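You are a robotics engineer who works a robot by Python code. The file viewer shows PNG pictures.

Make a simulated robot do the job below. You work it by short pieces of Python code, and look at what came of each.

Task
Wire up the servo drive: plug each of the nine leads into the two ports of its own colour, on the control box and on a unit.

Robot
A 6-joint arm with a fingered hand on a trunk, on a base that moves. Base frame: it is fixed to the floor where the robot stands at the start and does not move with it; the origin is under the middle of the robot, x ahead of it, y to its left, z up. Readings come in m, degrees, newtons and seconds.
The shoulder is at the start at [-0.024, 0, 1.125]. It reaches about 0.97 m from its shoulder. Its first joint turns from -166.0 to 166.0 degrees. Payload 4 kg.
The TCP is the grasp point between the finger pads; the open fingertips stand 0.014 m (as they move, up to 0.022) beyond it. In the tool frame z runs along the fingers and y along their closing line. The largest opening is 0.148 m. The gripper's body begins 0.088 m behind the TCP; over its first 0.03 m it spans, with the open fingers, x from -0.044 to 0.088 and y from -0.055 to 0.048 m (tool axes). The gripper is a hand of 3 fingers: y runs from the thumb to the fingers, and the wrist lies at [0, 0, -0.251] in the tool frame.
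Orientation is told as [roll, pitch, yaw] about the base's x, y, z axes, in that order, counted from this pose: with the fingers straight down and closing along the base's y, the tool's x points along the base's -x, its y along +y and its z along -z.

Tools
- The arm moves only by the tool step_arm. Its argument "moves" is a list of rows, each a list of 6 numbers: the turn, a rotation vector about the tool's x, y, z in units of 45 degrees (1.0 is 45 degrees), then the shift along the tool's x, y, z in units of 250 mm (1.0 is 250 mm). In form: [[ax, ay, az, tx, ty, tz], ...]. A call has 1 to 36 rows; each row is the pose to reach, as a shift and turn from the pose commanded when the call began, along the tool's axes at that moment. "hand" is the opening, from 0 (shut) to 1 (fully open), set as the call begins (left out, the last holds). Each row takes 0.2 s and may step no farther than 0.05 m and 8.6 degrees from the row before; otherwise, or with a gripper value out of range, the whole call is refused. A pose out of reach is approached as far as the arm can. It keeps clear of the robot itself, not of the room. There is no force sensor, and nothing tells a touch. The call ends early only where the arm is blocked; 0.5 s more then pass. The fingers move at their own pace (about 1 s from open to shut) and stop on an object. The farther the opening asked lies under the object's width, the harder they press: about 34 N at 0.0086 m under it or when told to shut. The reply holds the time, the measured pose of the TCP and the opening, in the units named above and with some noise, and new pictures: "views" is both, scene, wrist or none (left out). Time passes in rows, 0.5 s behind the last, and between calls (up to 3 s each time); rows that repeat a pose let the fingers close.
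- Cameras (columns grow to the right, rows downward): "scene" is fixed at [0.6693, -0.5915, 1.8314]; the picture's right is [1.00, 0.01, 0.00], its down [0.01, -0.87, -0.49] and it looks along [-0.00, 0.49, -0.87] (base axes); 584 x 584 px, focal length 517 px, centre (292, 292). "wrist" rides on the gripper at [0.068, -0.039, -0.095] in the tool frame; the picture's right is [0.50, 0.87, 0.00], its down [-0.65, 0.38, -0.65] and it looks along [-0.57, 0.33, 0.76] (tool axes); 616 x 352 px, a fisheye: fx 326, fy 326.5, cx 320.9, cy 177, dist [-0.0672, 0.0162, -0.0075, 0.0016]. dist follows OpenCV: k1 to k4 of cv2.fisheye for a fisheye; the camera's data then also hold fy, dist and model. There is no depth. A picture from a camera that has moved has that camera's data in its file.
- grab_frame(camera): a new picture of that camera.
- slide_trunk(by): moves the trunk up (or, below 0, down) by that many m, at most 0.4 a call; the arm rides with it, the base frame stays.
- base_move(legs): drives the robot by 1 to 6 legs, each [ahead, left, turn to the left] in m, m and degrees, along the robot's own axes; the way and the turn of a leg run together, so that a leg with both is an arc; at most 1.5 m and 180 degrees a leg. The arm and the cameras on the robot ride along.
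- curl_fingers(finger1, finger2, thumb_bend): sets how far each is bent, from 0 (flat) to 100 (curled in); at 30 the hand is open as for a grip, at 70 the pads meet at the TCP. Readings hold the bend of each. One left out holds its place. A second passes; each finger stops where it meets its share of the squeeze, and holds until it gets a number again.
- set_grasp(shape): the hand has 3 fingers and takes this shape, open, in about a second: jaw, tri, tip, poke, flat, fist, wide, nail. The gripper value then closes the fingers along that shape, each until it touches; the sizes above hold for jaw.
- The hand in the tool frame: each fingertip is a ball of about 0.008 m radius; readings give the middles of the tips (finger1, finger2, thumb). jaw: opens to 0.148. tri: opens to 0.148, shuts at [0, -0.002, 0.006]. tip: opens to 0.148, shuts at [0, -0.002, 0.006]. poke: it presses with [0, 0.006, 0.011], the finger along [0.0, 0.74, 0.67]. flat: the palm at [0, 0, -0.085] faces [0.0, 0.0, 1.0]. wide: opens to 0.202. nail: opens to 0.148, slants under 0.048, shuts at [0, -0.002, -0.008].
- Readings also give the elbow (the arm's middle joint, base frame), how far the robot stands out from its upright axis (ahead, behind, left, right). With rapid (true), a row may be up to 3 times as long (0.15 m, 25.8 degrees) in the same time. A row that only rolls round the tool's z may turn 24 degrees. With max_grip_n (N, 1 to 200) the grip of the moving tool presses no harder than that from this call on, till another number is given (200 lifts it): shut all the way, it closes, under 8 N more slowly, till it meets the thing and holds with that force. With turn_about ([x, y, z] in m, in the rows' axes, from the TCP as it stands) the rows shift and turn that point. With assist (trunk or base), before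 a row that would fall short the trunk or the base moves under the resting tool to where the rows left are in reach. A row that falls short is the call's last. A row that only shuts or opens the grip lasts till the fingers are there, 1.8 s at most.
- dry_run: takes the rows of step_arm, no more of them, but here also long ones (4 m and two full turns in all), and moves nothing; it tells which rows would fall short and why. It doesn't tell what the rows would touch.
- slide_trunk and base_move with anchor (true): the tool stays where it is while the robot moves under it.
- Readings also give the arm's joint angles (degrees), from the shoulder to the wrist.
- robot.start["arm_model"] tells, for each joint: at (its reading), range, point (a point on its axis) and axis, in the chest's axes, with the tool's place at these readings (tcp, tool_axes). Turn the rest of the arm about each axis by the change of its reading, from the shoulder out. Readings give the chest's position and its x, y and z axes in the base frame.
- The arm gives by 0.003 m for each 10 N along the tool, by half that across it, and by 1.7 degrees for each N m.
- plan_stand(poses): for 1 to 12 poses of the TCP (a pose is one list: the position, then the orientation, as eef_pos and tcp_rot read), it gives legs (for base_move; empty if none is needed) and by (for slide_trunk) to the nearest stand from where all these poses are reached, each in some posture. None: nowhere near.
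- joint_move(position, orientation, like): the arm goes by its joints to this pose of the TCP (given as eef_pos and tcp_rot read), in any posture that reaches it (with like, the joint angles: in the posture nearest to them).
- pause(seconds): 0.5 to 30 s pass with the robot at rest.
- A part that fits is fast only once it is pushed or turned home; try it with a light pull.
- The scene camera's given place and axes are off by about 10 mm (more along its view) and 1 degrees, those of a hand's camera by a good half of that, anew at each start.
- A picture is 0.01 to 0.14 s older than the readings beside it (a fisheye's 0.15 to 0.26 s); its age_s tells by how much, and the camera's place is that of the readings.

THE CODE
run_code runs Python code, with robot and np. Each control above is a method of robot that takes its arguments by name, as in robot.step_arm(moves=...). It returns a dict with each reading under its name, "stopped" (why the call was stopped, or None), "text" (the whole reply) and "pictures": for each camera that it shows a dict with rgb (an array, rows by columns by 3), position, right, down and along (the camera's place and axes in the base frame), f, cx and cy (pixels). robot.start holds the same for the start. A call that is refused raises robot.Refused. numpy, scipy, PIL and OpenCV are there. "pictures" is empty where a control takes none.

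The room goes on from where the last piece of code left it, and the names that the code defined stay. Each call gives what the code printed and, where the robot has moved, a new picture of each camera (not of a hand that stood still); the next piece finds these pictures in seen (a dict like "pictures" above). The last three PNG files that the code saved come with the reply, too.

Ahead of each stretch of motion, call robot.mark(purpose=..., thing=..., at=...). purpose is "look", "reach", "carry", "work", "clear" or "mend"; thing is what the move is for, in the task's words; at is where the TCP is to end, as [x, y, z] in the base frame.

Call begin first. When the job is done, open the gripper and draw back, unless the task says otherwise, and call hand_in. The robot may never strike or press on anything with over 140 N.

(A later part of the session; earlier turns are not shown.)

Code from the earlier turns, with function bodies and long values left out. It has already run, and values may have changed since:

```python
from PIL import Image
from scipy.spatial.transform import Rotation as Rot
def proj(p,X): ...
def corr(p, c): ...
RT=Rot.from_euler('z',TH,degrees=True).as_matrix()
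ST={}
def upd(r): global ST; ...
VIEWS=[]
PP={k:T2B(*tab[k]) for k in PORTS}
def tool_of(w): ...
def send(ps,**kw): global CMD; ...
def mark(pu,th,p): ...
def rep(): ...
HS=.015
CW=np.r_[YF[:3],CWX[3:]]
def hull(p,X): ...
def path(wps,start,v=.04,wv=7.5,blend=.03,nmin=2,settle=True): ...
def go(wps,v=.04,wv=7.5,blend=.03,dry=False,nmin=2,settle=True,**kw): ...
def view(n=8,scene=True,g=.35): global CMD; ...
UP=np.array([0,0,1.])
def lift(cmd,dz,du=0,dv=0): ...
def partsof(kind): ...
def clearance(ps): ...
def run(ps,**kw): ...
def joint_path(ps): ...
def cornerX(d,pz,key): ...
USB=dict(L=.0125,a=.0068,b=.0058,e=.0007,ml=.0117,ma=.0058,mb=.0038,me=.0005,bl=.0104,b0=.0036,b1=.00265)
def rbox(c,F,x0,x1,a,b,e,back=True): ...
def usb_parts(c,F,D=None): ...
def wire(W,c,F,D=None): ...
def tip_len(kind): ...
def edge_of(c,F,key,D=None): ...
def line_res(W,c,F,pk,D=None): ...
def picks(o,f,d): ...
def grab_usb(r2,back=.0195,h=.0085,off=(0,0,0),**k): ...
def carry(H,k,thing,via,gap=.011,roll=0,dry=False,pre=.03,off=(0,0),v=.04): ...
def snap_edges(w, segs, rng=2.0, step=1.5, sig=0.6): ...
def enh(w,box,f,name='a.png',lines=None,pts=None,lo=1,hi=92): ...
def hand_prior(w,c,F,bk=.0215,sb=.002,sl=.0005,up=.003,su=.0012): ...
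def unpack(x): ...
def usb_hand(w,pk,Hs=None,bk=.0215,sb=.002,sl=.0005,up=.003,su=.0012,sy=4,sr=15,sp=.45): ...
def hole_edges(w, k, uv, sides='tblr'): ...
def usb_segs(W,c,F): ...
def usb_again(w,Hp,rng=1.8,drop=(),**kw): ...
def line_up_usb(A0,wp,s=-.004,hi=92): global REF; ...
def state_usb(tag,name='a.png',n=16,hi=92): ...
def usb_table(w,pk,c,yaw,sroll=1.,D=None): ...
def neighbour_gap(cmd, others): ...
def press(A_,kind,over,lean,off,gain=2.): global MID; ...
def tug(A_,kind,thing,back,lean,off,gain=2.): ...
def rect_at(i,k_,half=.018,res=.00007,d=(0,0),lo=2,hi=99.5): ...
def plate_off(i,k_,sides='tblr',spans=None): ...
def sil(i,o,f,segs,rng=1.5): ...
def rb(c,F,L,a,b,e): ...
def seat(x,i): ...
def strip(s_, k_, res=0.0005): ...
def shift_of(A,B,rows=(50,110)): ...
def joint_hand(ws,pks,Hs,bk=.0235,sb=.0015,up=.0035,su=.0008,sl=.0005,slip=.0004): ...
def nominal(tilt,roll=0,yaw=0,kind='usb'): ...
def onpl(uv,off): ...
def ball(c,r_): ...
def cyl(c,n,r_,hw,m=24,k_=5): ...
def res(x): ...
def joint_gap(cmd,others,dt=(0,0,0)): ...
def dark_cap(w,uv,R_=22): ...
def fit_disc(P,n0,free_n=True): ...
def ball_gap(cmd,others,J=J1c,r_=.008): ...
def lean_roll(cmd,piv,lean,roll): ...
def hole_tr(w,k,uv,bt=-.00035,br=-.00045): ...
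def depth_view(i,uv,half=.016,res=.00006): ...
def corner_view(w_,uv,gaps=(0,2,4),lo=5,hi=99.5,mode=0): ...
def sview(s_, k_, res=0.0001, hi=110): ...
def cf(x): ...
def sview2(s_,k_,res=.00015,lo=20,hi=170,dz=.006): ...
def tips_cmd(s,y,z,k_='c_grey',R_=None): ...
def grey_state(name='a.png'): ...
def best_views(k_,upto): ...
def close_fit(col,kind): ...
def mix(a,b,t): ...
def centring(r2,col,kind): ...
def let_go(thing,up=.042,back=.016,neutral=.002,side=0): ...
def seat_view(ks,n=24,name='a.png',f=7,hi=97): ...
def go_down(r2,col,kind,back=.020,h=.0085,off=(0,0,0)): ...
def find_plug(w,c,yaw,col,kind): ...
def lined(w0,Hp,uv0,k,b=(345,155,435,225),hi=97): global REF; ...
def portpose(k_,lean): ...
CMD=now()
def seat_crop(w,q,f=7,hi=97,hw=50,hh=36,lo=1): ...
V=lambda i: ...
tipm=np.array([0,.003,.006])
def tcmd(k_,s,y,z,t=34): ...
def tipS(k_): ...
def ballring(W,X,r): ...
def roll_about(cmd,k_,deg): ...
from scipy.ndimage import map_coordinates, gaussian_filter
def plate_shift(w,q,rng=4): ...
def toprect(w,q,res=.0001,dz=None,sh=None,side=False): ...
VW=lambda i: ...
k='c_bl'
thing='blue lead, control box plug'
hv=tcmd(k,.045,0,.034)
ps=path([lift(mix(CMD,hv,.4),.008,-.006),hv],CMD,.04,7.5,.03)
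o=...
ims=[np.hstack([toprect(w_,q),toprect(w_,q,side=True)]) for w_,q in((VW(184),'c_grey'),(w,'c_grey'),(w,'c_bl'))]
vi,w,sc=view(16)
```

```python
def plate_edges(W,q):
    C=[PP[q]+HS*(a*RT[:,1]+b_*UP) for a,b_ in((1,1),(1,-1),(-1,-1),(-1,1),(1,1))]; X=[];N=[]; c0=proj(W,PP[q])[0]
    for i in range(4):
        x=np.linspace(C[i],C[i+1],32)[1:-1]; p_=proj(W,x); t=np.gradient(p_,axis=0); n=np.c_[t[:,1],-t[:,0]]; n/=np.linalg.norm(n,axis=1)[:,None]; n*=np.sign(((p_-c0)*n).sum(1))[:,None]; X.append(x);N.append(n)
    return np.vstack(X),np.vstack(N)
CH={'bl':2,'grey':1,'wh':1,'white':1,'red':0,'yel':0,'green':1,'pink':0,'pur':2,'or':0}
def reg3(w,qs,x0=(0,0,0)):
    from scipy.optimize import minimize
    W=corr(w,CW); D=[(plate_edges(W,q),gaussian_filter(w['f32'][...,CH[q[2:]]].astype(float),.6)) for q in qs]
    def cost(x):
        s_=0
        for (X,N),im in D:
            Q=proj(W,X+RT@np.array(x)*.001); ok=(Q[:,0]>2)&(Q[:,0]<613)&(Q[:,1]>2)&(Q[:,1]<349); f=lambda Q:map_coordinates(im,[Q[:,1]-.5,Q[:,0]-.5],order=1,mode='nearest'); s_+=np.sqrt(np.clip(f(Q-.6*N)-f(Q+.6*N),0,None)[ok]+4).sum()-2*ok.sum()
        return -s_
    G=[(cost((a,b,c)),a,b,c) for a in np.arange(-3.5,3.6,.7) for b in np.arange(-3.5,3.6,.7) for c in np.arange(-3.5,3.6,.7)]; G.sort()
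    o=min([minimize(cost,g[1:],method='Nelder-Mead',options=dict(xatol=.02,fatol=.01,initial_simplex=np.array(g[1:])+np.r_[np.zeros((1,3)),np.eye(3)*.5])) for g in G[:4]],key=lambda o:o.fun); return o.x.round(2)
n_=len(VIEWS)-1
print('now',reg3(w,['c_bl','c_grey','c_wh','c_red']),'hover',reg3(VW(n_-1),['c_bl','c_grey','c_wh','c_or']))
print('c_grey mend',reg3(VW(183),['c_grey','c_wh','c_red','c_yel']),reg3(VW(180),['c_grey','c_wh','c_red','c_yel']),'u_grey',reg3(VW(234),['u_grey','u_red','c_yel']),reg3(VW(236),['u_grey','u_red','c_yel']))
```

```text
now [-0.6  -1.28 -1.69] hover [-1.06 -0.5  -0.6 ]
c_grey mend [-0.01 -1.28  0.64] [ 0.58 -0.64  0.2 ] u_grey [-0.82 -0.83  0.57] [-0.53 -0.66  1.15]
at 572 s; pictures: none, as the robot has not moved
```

```python
DY,DZ=-.0002,-.0017
g=tcmd(k,.0393,DY,-.0007+DZ); send([g,g])
upd(robot.curl_fingers(finger1=71,finger2=71))
vi,w,sc=view(16); rep(); tipS(k); print(reg3(w,['c_bl','c_grey','c_wh','c_red']))
Image.fromarray(seat_crop(w,k,f=6,hw=70,hh=45)).save('a.png')
```

```text
tcp(T) [ 0.7964 -0.1934  0.8649] err mm [0.3 1.2 0.4] deg [ 0.16 -0.16 -0.09] q [15.3, 18.9, 0.0, 107.6, 51.7, 14.1, -61.6] bend [70.0, 69.0, 100.0] tips [[0.0071, 0.0027, 0.0058], [-0.0085, 0.0027, 0.0068], [-0.0004, 0.0272, -0.0412]]
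tips s,y,z [[39.2, 8.7, -1.7], [38.7, -6.9, -2.6]]
[-1.13 -1.93 -0.39]
at 574 s; pictures: scene, wrist, a.png
```

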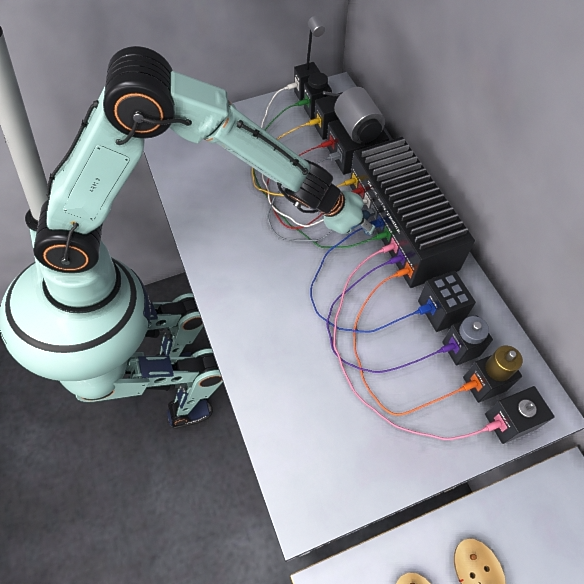

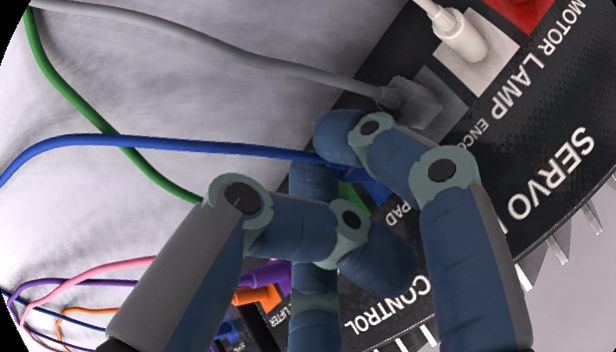

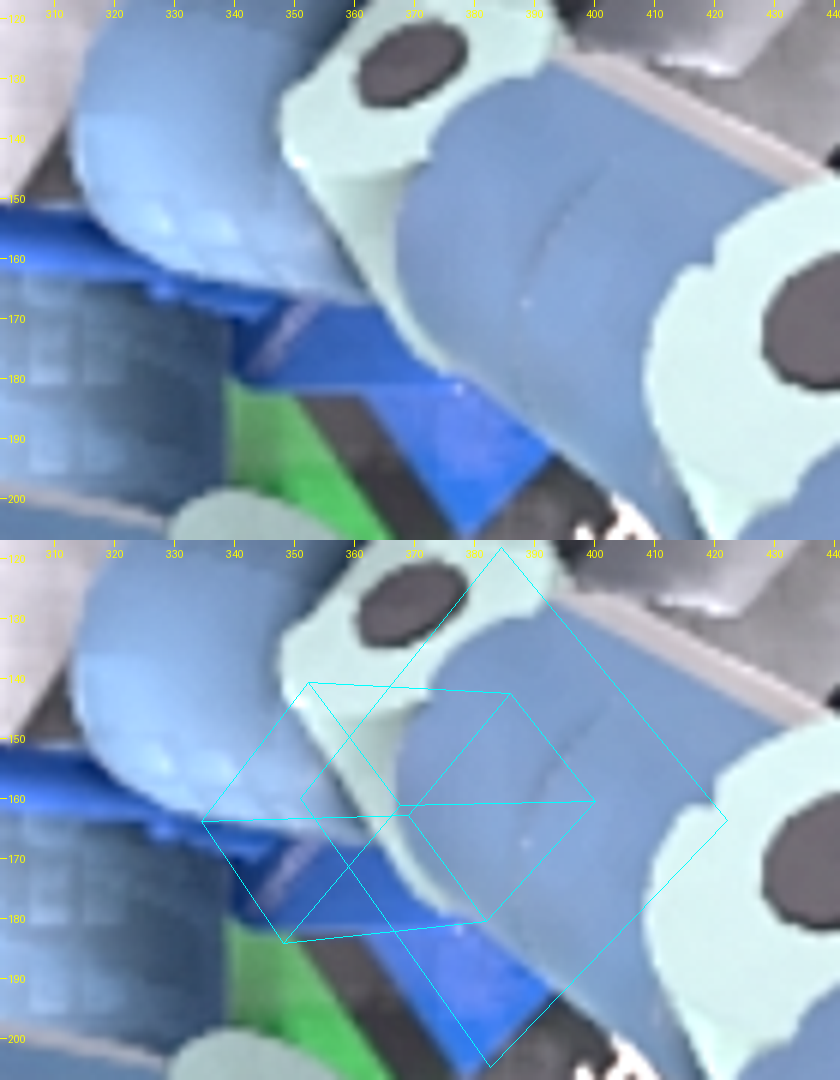

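```python
P0_=CMD
tg=lift(P0_,.0013,.0113,-.0009); mark('mend',thing,tg[0])
go([tg],v=.004,nmin=5)
vi,w,sc=view(16,True,None)
rep(); tipS(k); print(reg3(w,['c_bl','c_grey','c_wh','c_red']),plate_shift(w,k,6))
Image.fromarray(seat_crop(w,k,f=6,hw=70,hh=45)).save('a.png')
```

```text
tcp(T) [ 0.8024 -0.1947  0.8654] err mm [-5.   0.7 -0.3] deg [0.31 0.12 0.05] q [15.3, 19.9, 0.0, 105.7, 47.9, 15.2, -57.7] bend [70.0, 70.0, 100.0] tips [[0.0079, 0.0001, 0.0055], [-0.0094, 0.0003, 0.0056], [-0.0004, 0.0272, -0.0412]]
tips s,y,z [[35.5, 8.2, -2.3], [35.3, -9.1, -2.4]]
[-0.57 -0.79  0.09] [-2.   1.8]
at 575 s; pictures: scene, wrist, a.png
```

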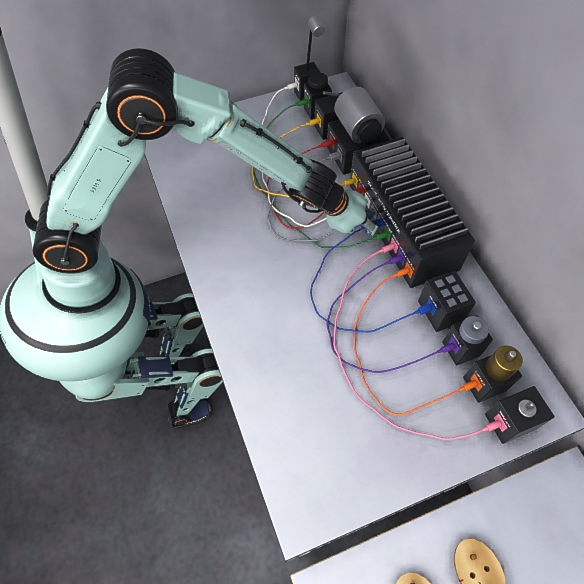

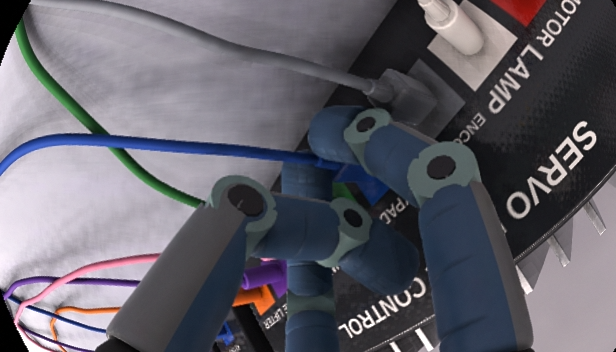

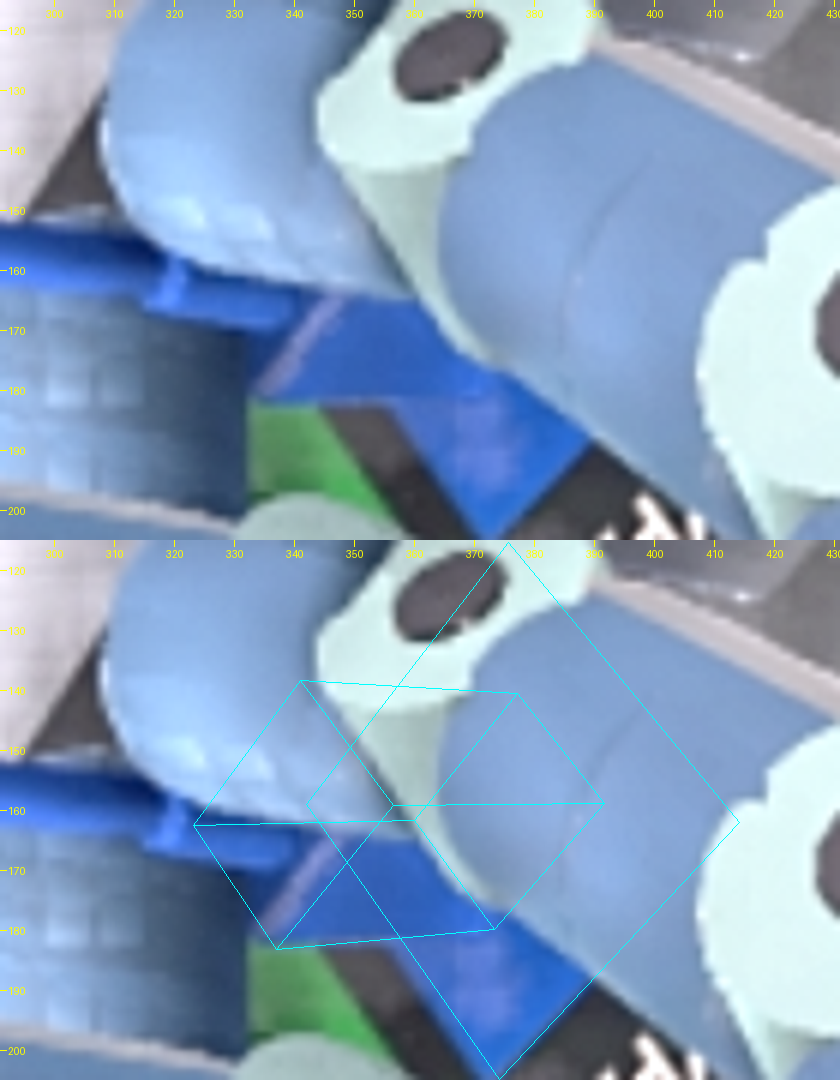

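```python
tg=lift(CMD,.0016,.0005,0); send([mix(CMD,tg,.6),tg,tg])
vi,w,sc=view(16,True,None)
rep(); tipS(k); print(reg3(w,['c_bl','c_grey','c_wh','c_red']),plate_shift(w,k,6))
Image.fromarray(seat_crop(w,k,f=6,hw=70,hh=45)).save('a.png')
```

```text
tcp(T) [ 0.8026 -0.1951  0.8662] err mm [-5.3  0.4 -1.2] deg [0.29 0.29 0.08] q [15.3, 19.8, 0.0, 105.6, 46.9, 15.3, -56.6] bend [70.0, 70.0, 100.0] tips [[0.0079, 0.0001, 0.0055], [-0.0094, 0.0003, 0.0056], [-0.0004, 0.0272, -0.0412]]
tips s,y,z [[35.3, 7.9, -1.6], [35.1, -9.4, -1.7]]
[-0.63 -1.06  0.25] [-2.   2.6]
at 576 s; pictures: scene, wrist, a.png
```

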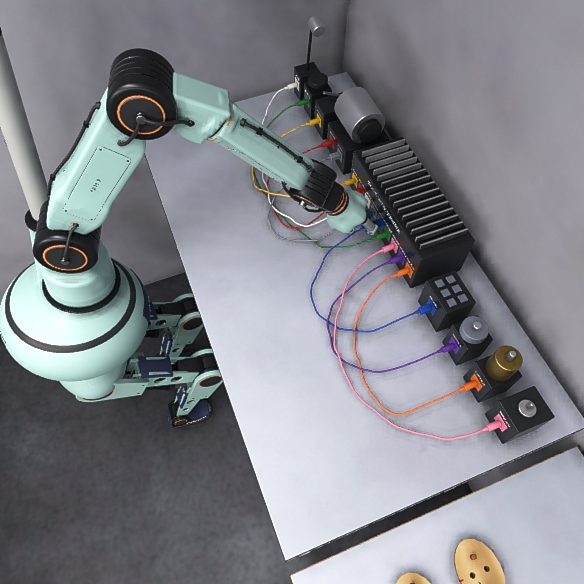

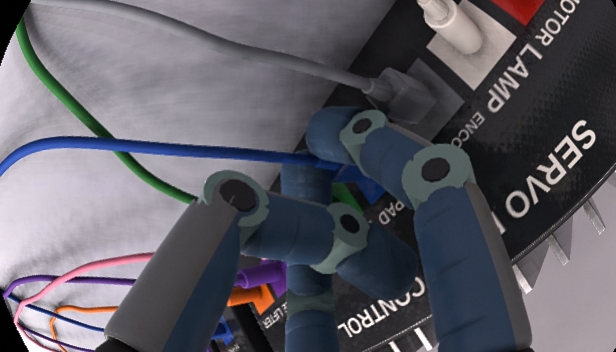

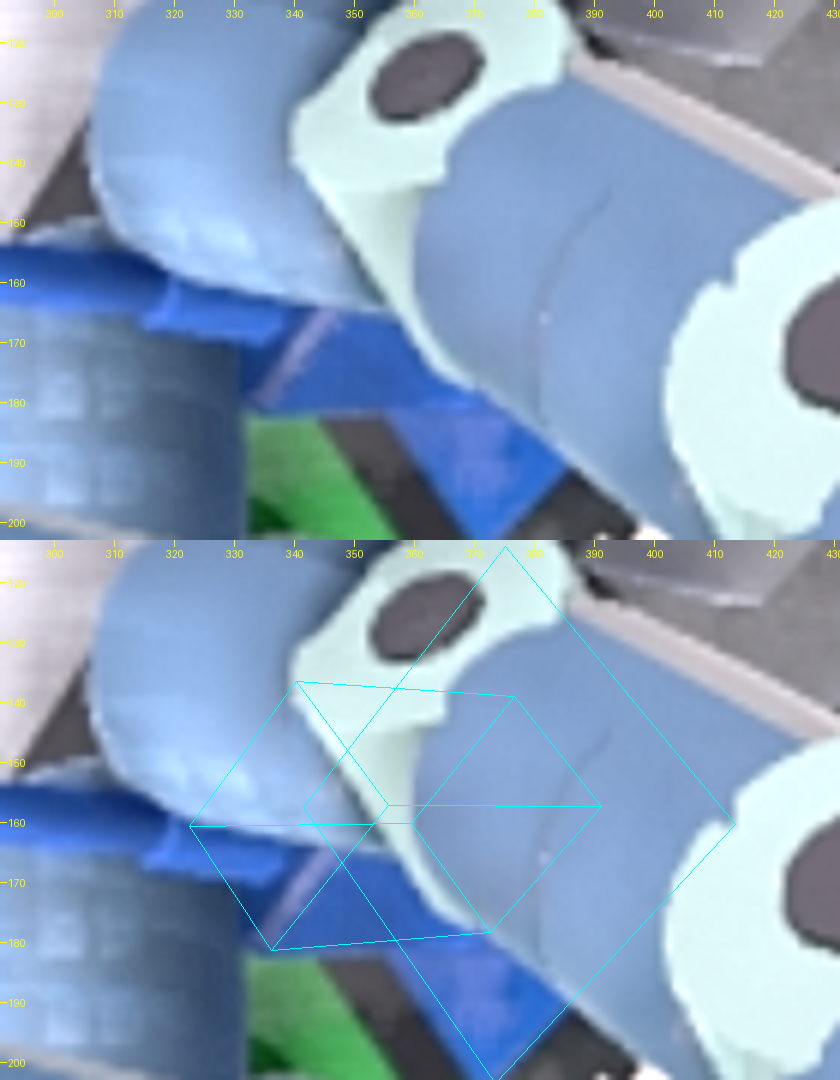

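```python
tg=lift(CMD,-.0010,-.0092,0); mark('work',thing,tg[0])
go([tg],v=.005,nmin=4)
vi,w,sc=view(16,True,None)
rep(); tipS(k); print(reg3(w,['c_bl','c_grey','c_wh','c_red']),plate_shift(w,k,6))
Image.fromarray(seat_crop(w,k,f=6,hw=70,hh=45)).save('a.png')
```

```text
tcp(T) [ 0.7978 -0.1958  0.8657] err mm [-0.9 -0.3 -0.6] deg [0.26 0.1  0.04] q [15.6, 19.1, 0.0, 107.0, 50.1, 14.8, -60.1] bend [69.0, 68.0, 100.0] tips [[0.0068, 0.0043, 0.0074], [-0.0092, 0.0053, 0.0064], [-0.0004, 0.0272, -0.0412]]
tips s,y,z [[35.6, 6.1, -1.3], [35.3, -10.0, 0.0]]
[-0.3  -1.4   0.74] [-1.8  3.4]
at 577 s; pictures: scene, wrist, a.png
```

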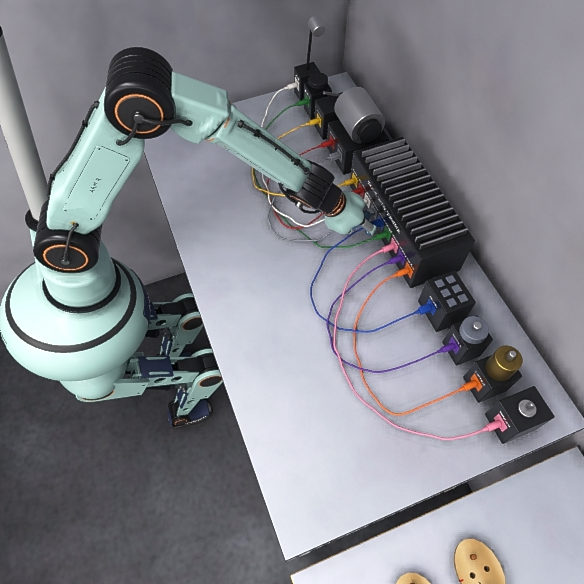

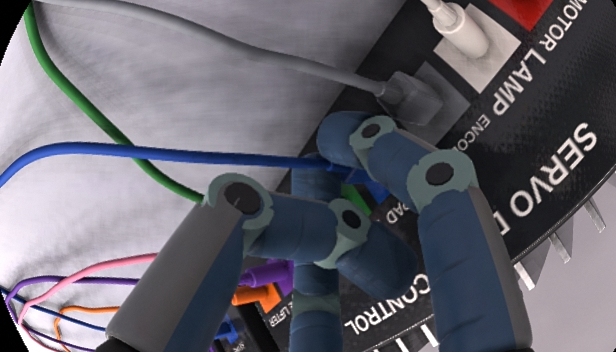

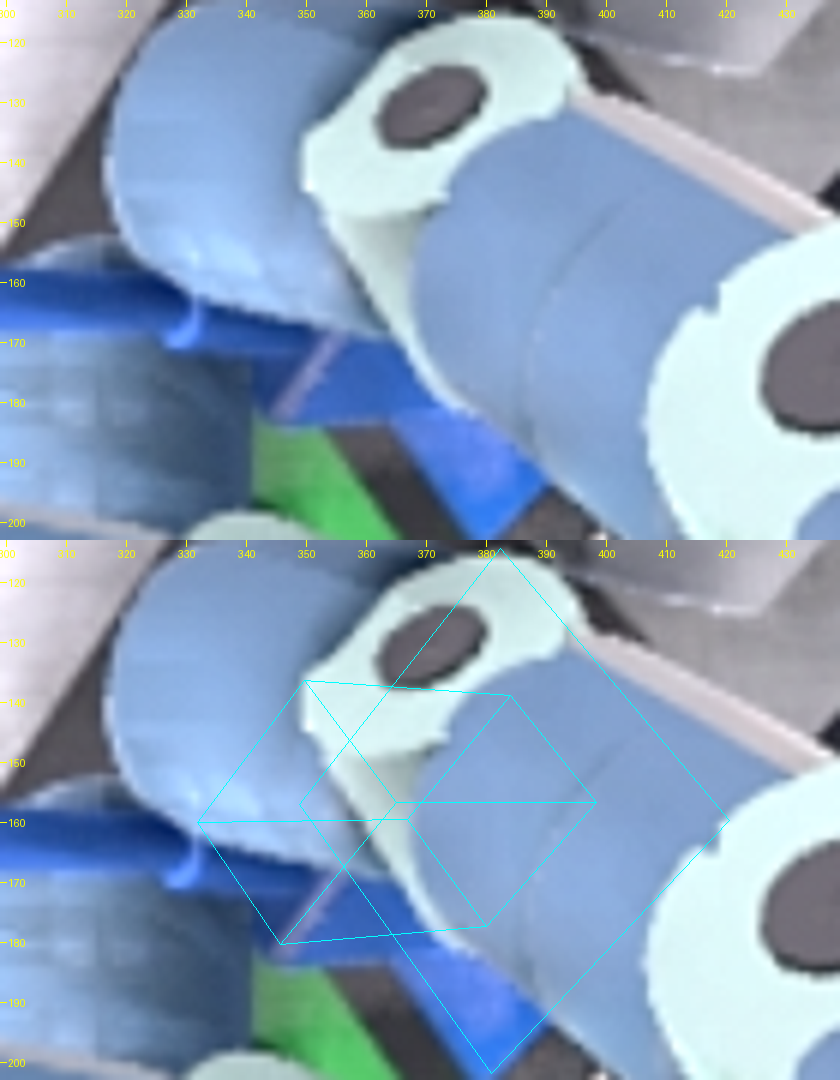

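```python
tg=lift(CMD,.040,-.008)
mark('clear',thing,tg[0])
upd(robot.curl_fingers(finger1=64,finger2=64))
go([lift(CMD,.012,-.001),tg],v=.016,nmin=4,blend=.008)
vi,w,sc=view(24); rep()
Image.fromarray(np.hstack([seat_crop(w,q) for q in('c_bl','c_grey')])).save('a.png')
ims=[np.hstack([toprect(w_,q),toprect(w_,q,side=True)]) for w_,q in((w,'c_grey'),(VW(257),'c_bl'),(w,'c_bl'),(VW(238),'u_grey'))]; Image.fromarray(np.vstack(ims)).save('b.png')
```

```text
tcp(T) [ 0.7901 -0.1952  0.907 ] err mm [-0.4  0.2  0.4] deg [0.06 0.   0.01] q [16.0, 14.3, 0.0, 107.0, 39.6, 18.4, -49.4] bend [64.0, 64.0, 100.0] tips [[0.016, 0.0084, 0.0057], [-0.0155, 0.0099, 0.0063], [0.0002, 0.0286, -0.039]]
at 580 s; pictures: scene, wrist, a.png, b.png
```

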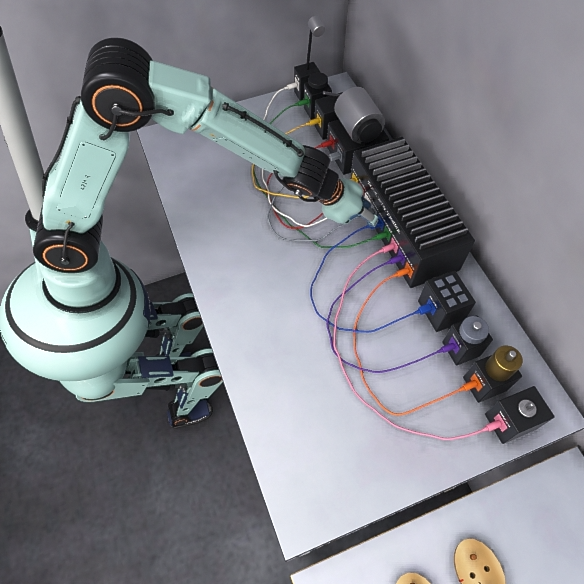

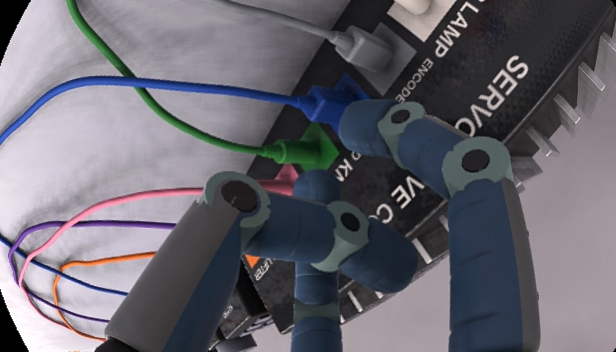

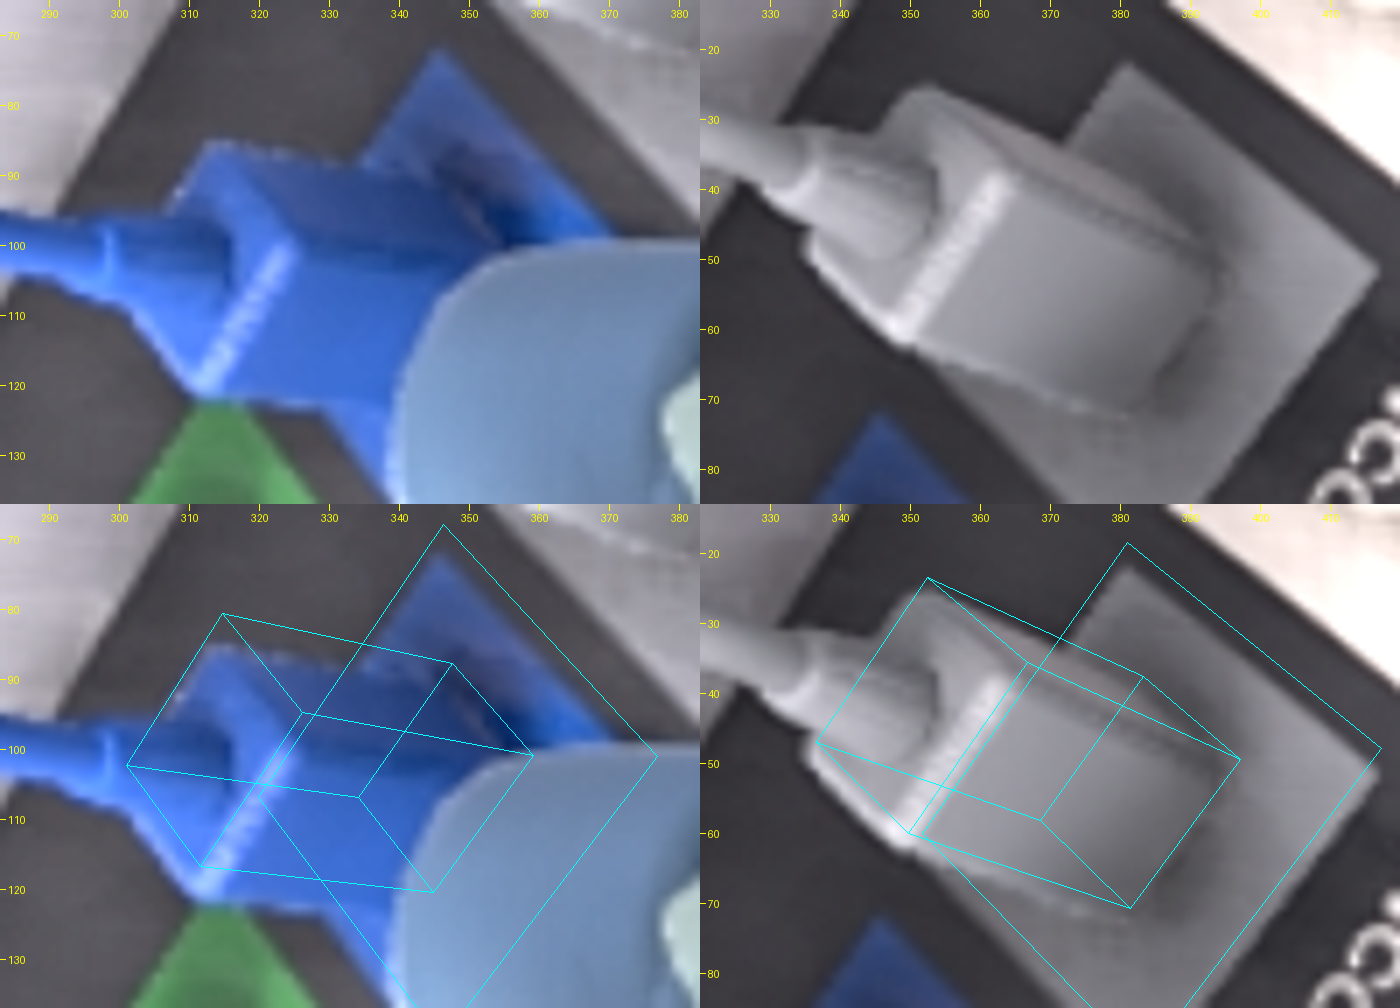

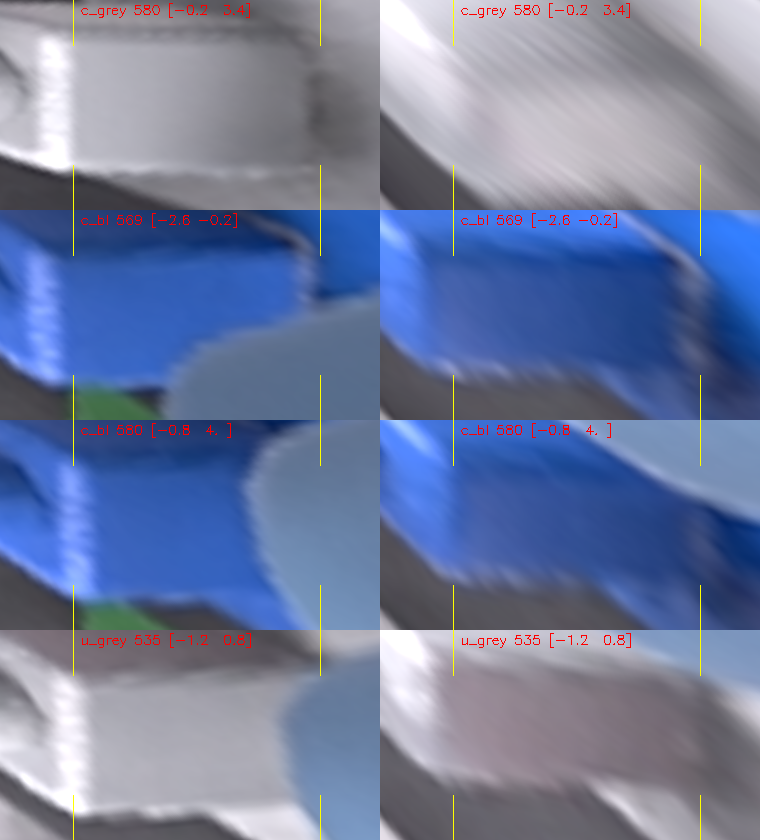

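```python
from scipy.optimize import minimize
print(len(VIEWS))
def lum(w): return gaussian_filter(w['f32'].astype(float),(.55,.55,0))
def box_pose(q,x):
    fr=PP[q]+RT@np.array([-x[0],x[3],x[4]])*.001; tl=PP[q]+RT@np.array([-x[0]-24.7,x[1],x[2]])*.001; d=fr-tl; d/=np.linalg.norm(d); l=np.cross(UP,d); l/=np.linalg.norm(l); F=np.array([d,l,np.cross(d,l)]).T@Rot.from_rotvec([np.radians(x[5]),0,0]).as_matrix(); return fr-d*USB['L'],F
def sil(W,q,x,sh):
    c,F=box_pose(q,x); parts=partsof('usb')(c,F); return [np.array(hull(W,X))+sh for X in parts]
print([np.array(X).shape for X in partsof('usb')(*box_pose('c_grey',np.zeros(6)))], type(hull(corr(w,CW),partsof('usb')(*box_pose('c_grey',np.zeros(6)))[0])))
for i in (184,216,250,252,253,256,257,258,262):
    W=corr(VW(i),CW); print(i,((W['position']-PP['c_grey'])@RT*1000).round(0),proj(W,PP['c_grey']).round(0))
Image.fromarray(np.vstack([np.hstack([seat_crop(VW(i),'c_grey',f=4,hw=45,hh=32) for i in r_]) for r_ in((184,216,250,252),(254,256,258,262))])).save('a.png')
```

```text
264
[(56, 3), (80, 3), (56, 3)] <class 'numpy.ndarray'>
184 [-139.   63.   89.] [[336.  94.]]
216 [-115.  -37.   94.] [[461. -65.]]
250 [-130.  176.   52.] [[304. 277.]]
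252 [-105.  174.   59.] [[289. 283.]]
253 [-96. 178.  50.] [[266. 271.]]
256 [-109.  178.   93.] [[267. 211.]]
257 [-133.   30.   94.] [[390.  60.]]
258 [-127.   30.   60.] [[429. 104.]]
262 [-126.   29.   60.] [[428. 103.]]
at 580 s; pictures: a.png
```

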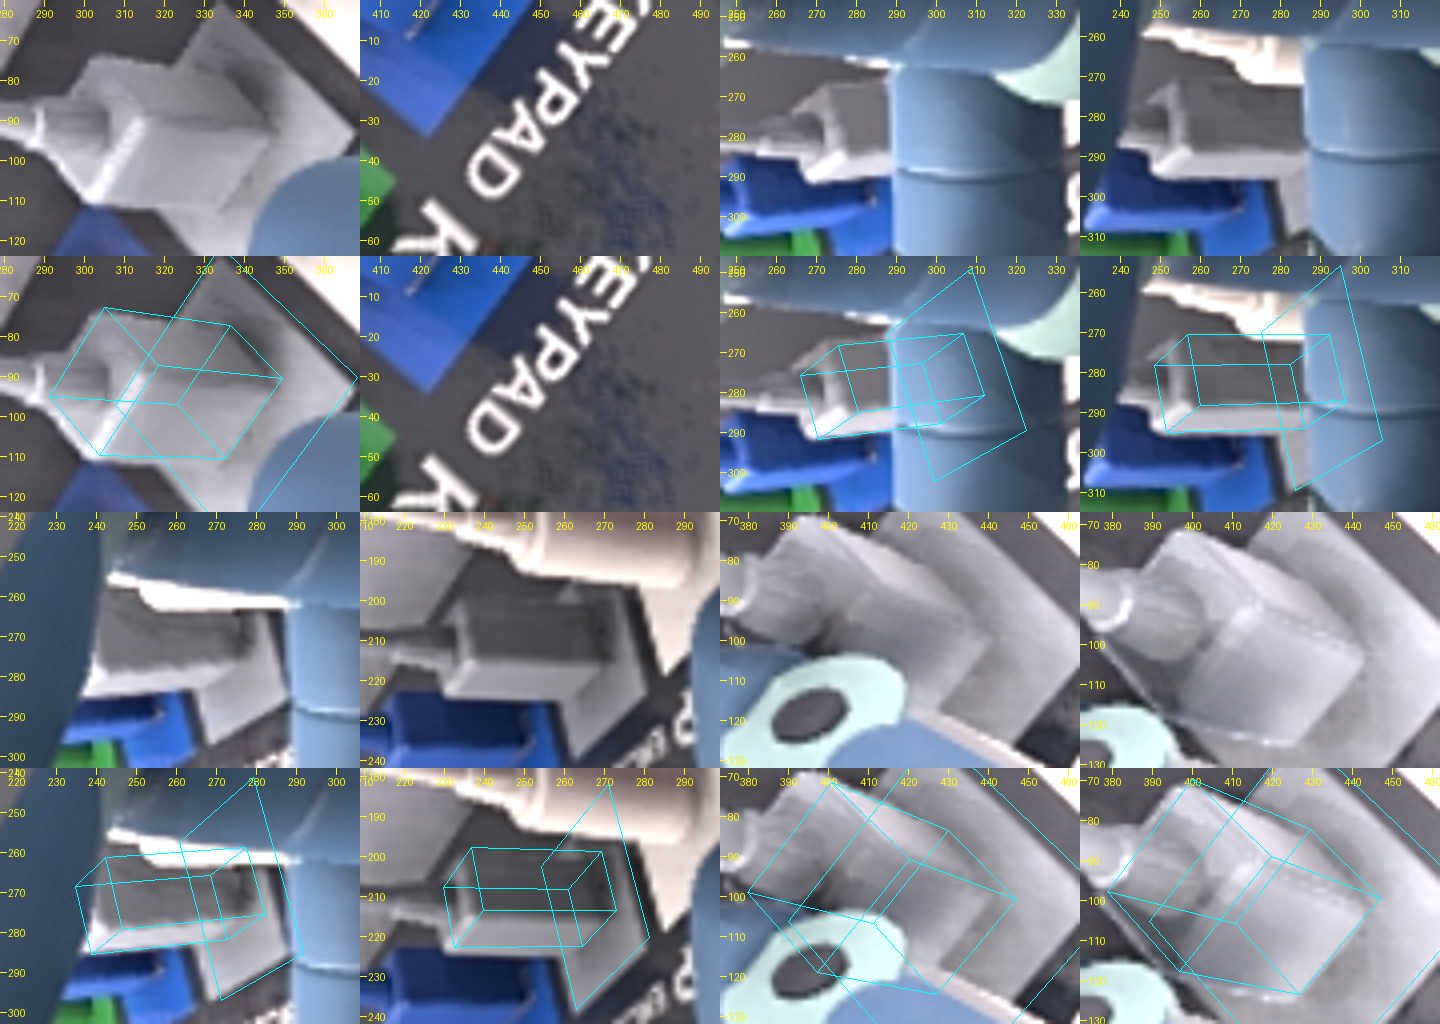

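```python
def edge_samples(q,x):
    # points on the box's rounded edges and creases, in the plug's frame
    return box_pose(q,x)
def fit_box(q,idx,x0=(0,0,0,0,0,0),show_=None):
    D=[]
    for i in idx:
        w_=VW(i); D.append((corr(w_,CW),lum(w_),plate_shift(w_,q,6),w_))
    def samples(W,x,sh):
        c,F=box_pose(q,x); parts=partsof('usb')(c,F); Hs=[np.array(hull(W,X),float).reshape(-1,2)+sh for X in parts[:2]]; P=[];N=[]
        for j,h in enumerate(Hs):
            h2=np.r_[h,h[:1]]; s_=np.r_[0,np.cumsum(np.linalg.norm(np.diff(h2,axis=0),axis=1))]; t=np.linspace(0,s_[-1],120 if j==0 else 50,endpoint=False); f=lambda t:np.c_[np.interp(t%s_[-1],s_,h2[:,0]),np.interp(t%s_[-1],s_,h2[:,1])]
            p_=f(t); d=f(t+.7)-f(t-.7); n=np.c_[d[:,1],-d[:,0]]; n/=np.linalg.norm(n,axis=1)[:,None]; P.append(p_);N.append(n)
        return np.vstack(P),np.vstack(N)
    def cost(x):
        s_=0
        for W,im,sh,_ in D:
            P,N=samples(W,x,sh); f=lambda Q:np.stack([map_coordinates(im[...,c_],[Q[:,1]-.5,Q[:,0]-.5],order=1,mode='nearest') for c_ in range(3)],1)
            s_+=np.sqrt(np.abs(f(P-.6*N)-f(P+.6*N)).max(1)+2).sum()
        return -s_+3*((x[3]/.3)**2+(x[4]/.3)**2+(x[5]/3)**2)
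    best=None
    for ds in(0,1,2):
        for dz in(-1,.5):
            x=np.array([ds,0,dz,0,0,0.]); o=minimize(cost,x,method='Nelder-Mead',options=dict(xatol=.03,fatol=.1,maxfev=350,initial_simplex=x+np.r_[np.zeros((1,6)),np.diag([.6,.6,.6,.2,.2,2])]))
            if best is None or o.fun<best.fun: best=o
    print(q,idx,'gap %.2f tail y %.2f z %.2f front y %.2f z %.2f roll %.1f'%tuple(best.x))
    ims=[]
    for W,im,sh,w_ in D:
        c,F=box_pose(q,best.x); c_=proj(W,PP[q]-RT[:,0]*.014)[0]; x0=int(np.clip(c_[0]-45,0,526)); y0=int(np.clip(c_[1]-30,0,292))
        Ls=[np.r_[h,h[:1]] for h in sil(W,q,best.x,sh)[:2]]; ims.append(np.array(enh(w_,(x0,y0,x0+90,y0+60),4,None,lines=Ls)))
    return best.x,ims
import time; t0=time.time()
x1,i1=fit_box('c_grey',[184,256,257,263]); print(time.time()-t0)
x2,i2=fit_box('c_bl',[184,256,257]); x3,i3=fit_box('c_bl',[263]); x4,i4=fit_box('u_grey',[238,250,252]); print(time.time()-t0)
Image.fromarray(np.vstack([np.hstack(i1),np.hstack(i2+i3),np.hstack(i4+[i4[0]*0])])).save('a.png')
```

```text
c_grey [184, 256, 257, 263] gap 2.30 tail y 0.66 z -0.20 front y 0.50 z 0.52 roll 1.4
25.19450283050537
c_bl [184, 256, 257] gap 2.29 tail y -0.66 z -0.60 front y 0.09 z 0.48 roll -0.6
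c_bl [263] gap 6.79 tail y 3.28 z 5.65 front y 0.14 z -0.17 roll -1.1
u_grey [238, 250, 252] gap 2.05 tail y -0.63 z 0.22 front y -0.06 z 0.12 roll -2.1
70.13319492340088
at 580 s; pictures: a.png
```

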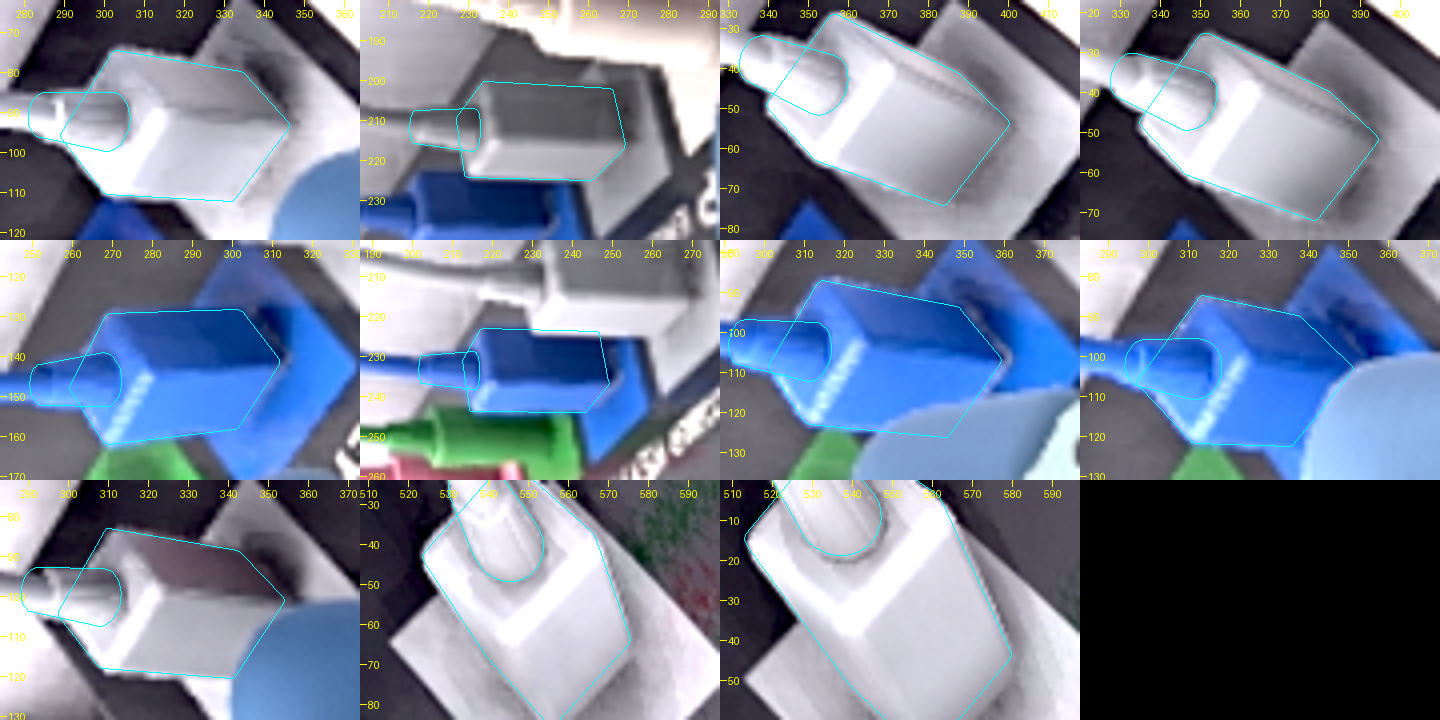

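```python
print(reg3(w,['c_bl','c_grey','c_wh','c_green']))
for t in(34,31,28):
    ps=path([tcmd('c_grey',.043,0,.024,t),tcmd('c_grey',.039,0,-.001,t)],CMD,.016,7.5,.012)
    o=joint_path(ps+[tcmd('c_grey',.028,0,.0005,t)]); print(t,o[[0,-2,-1]].round(0).tolist())
rep()
```

```text
[-0.75 -1.4   1.66]
min |j5| 11 max step [2. 1. 2. 5. 2. 5.] range [ 11.  14. 107.  37.  11. -52.] [ 15.  19. 109.  44.  18. -45.] err 0.0
34 [[15.0, 14.0, 107.0, 39.0, 18.0, -48.0, 0.0], [11.0, 18.0, 109.0, 44.0, 11.0, -52.0, 0.0], [11.0, 19.0, 107.0, 40.0, 12.0, -47.0, 0.0]]
min |j5| 15 max step [2. 1. 2. 5. 1. 6.] range [ 11.  14. 104.  26.  15. -47.] [ 15.  19. 107.  38.  18. -33.] err 0.0
31 [[15.0, 14.0, 107.0, 38.0, 18.0, -47.0, 0.0], [11.0, 18.0, 107.0, 29.0, 15.0, -37.0, 0.0], [11.0, 19.0, 104.0, 27.0, 16.0, -34.0, 0.0]]
min |j5| 19 max step [2. 1. 2. 8. 2. 9.] range [ 10.  14. 101.  19.  19. -46.] [ 15.  20. 107.  36.  22. -26.] err 0.0
28 [[15.0, 14.0, 107.0, 36.0, 19.0, -46.0, 0.0], [11.0, 19.0, 104.0, 21.0, 19.0, -28.0, 0.0], [10.0, 20.0, 101.0, 19.0, 21.0, -26.0, 0.0]]
tcp(T) [ 0.7901 -0.1952  0.907 ] err mm [-0.4  0.2  0.4] deg [0.06 0.   0.01] q [16.0, 14.3, 0.0, 107.0, 39.6, 18.4, -49.4] bend [64.0, 64.0, 100.0] tips [[0.016, 0.0084, 0.0057], [-0.0155, 0.0099, 0.0063], [0.0002, 0.0286, -0.039]]
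at 580 s; pictures: none, as the robot has not moved
```

```python
k='c_grey'; thing='grey lead, control box plug'; T_=32
tg=tcmd(k,.0392,-.0003,-.0005,T_); mark('mend',thing,tg[0])
go([tcmd(k,.043,-.0003,.026,T_),tg],v=.016,nmin=5,blend=.012)
vi,w,sc=view(20); rep(); r_=reg3(w,['c_grey','c_wh','c_red','c_bl']); print(r_,plate_shift(w,k,6))
def trueS(w,k_,r_):
    p,R=tool_of(w); X=(p+R@tipm-PP[k_])@RT*1000-r_; print('pinch point rel. real port: s %.1f y %.1f z %.1f'%(-X[0],X[1],X[2])); return X
trueS(w,k,r_)
for i,q,qs in((234,'u_grey',['u_grey','u_red','c_yel']),(236,'u_grey',['u_grey','u_red','c_yel']),(259,'c_bl',['c_bl','c_grey','c_wh','c_red']),(261,'c_bl',['c_bl','c_grey','c_wh','c_red'])): trueS(VW(i),q,reg3(VW(i),qs))
Image.fromarray(seat_crop(w,k,f=6,hw=70,hh=45)).save('a.png')
```

```text
tcp(T) [ 0.7961 -0.1611  0.8657] err mm [-0.1 -0.5 -0.4] deg [-0.05 -0.02  0.2 ] q [11.1, 18.1, 0.0, 107.4, 34.1, 13.8, -41.7] bend [64.0, 64.0, 99.0] tips [[0.016, 0.0084, 0.0057], [-0.0155, 0.0099, 0.0063], [0.0002, 0.0286, -0.039]]
[-0.84 -1.2   0.12] [-2.6  1.8]
pinch point rel. real port: s 38.4 y 0.7 z -0.8
pinch point rel. real port: s 38.7 y 0.7 z -1.4
pinch point rel. real port: s 32.9 y 1.4 z -0.8
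pinch point rel. real port: s 38.0 y 2.4 z -1.8
pinch point rel. real port: s 32.0 y 1.0 z -0.7
at 582 s; pictures: scene, wrist, a.png
```

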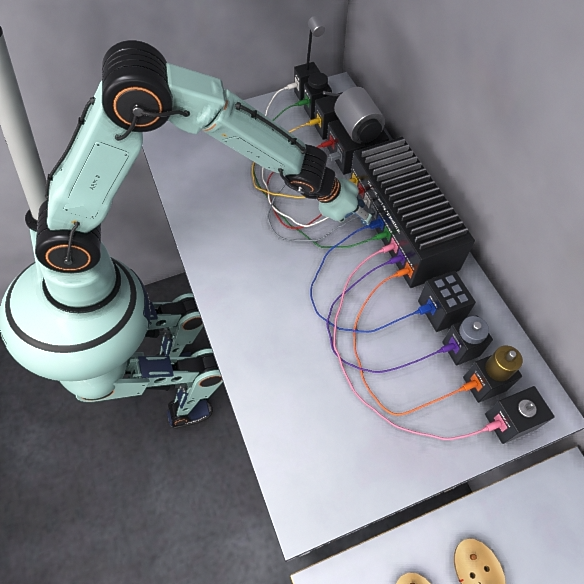

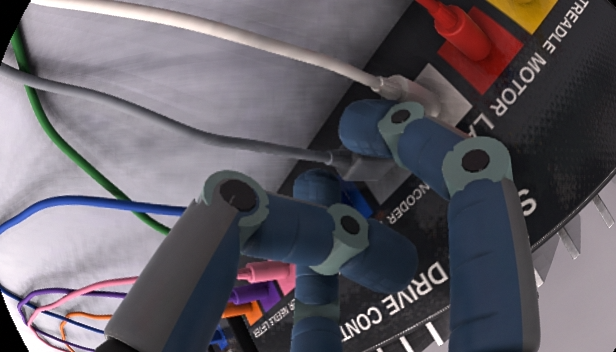

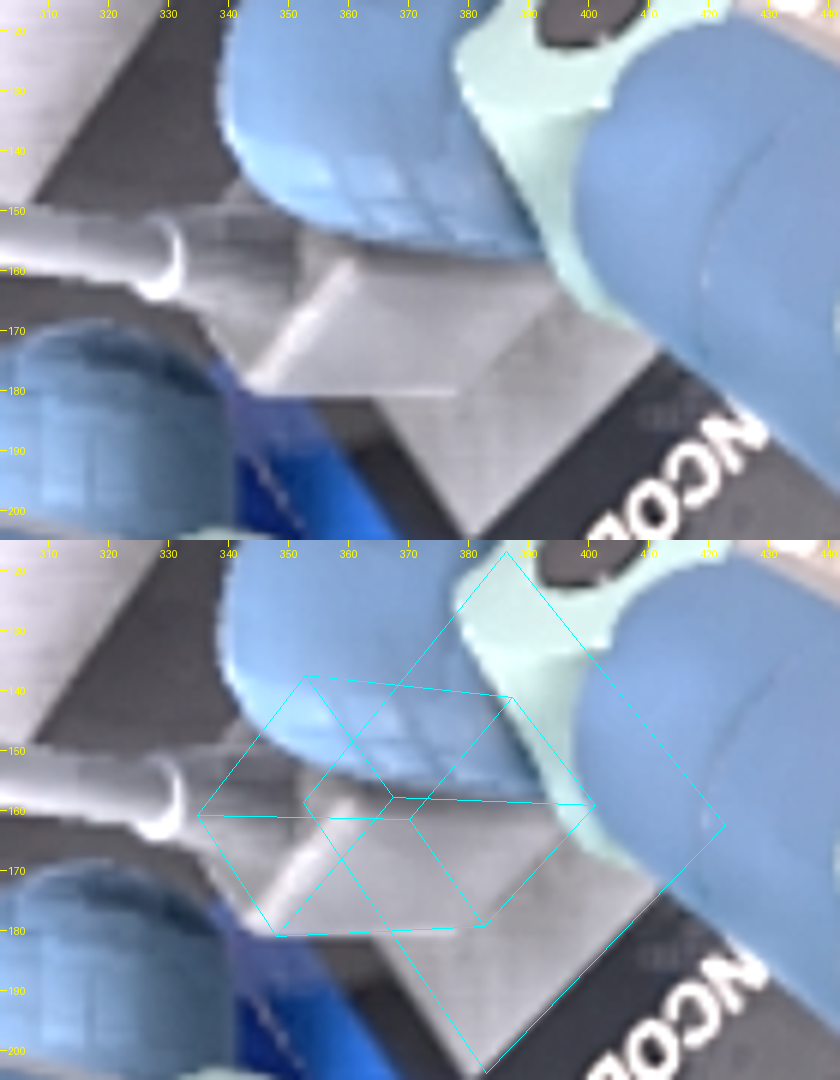

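```python
upd(robot.curl_fingers(finger1=71,finger2=71)); print(ST['bend'],ST['fingertips'][:2])
t_=np.array(ST['fingertips'][:2]); assert abs(t_[0,1]-t_[1,1])<.0025 and abs(t_[0,0]+t_[1,0])<.004
vi,wa,sc=view(16,False)
tg=lift(CMD,.0012,.0115,-.0003); mark('mend',thing,tg[0])
go([tg],v=.004,nmin=5)
vi,w,sc=view(16,True,None)
rep(); tipS(k); r_=reg3(w,['c_grey','c_wh','c_red','c_bl']); print(r_,plate_shift(w,k,6)); trueS(w,k,r_)
Image.fromarray(np.hstack([seat_crop(a,k,f=7,hw=50,hh=36) for a in(wa,w)])).save('a.png')
```

```text
[69.0, 69.0, 100.0] [[0.0083, 0.0041, 0.0064], [-0.0091, 0.004, 0.0064]]
tcp(T) [ 0.8027 -0.1606  0.8669] err mm [-5.5  0.2 -0.4] deg [0.   0.27 0.18] q [10.9, 19.0, 0.0, 105.6, 30.9, 14.9, -38.4] bend [70.0, 70.0, 100.0] tips [[0.0094, 0.0009, 0.0046], [-0.008, 0.0004, 0.0065], [0.0009, 0.0264, -0.0418]]
tips s,y,z [[35.3, 8.9, 0.1], [34.6, -8.5, -1.7]]
[-0.9  -1.31  0.29] [-2.   2.2]
pinch point rel. real port: s 31.8 y 0.8 z -0.2
at 585 s; pictures: scene, wrist, a.png
```

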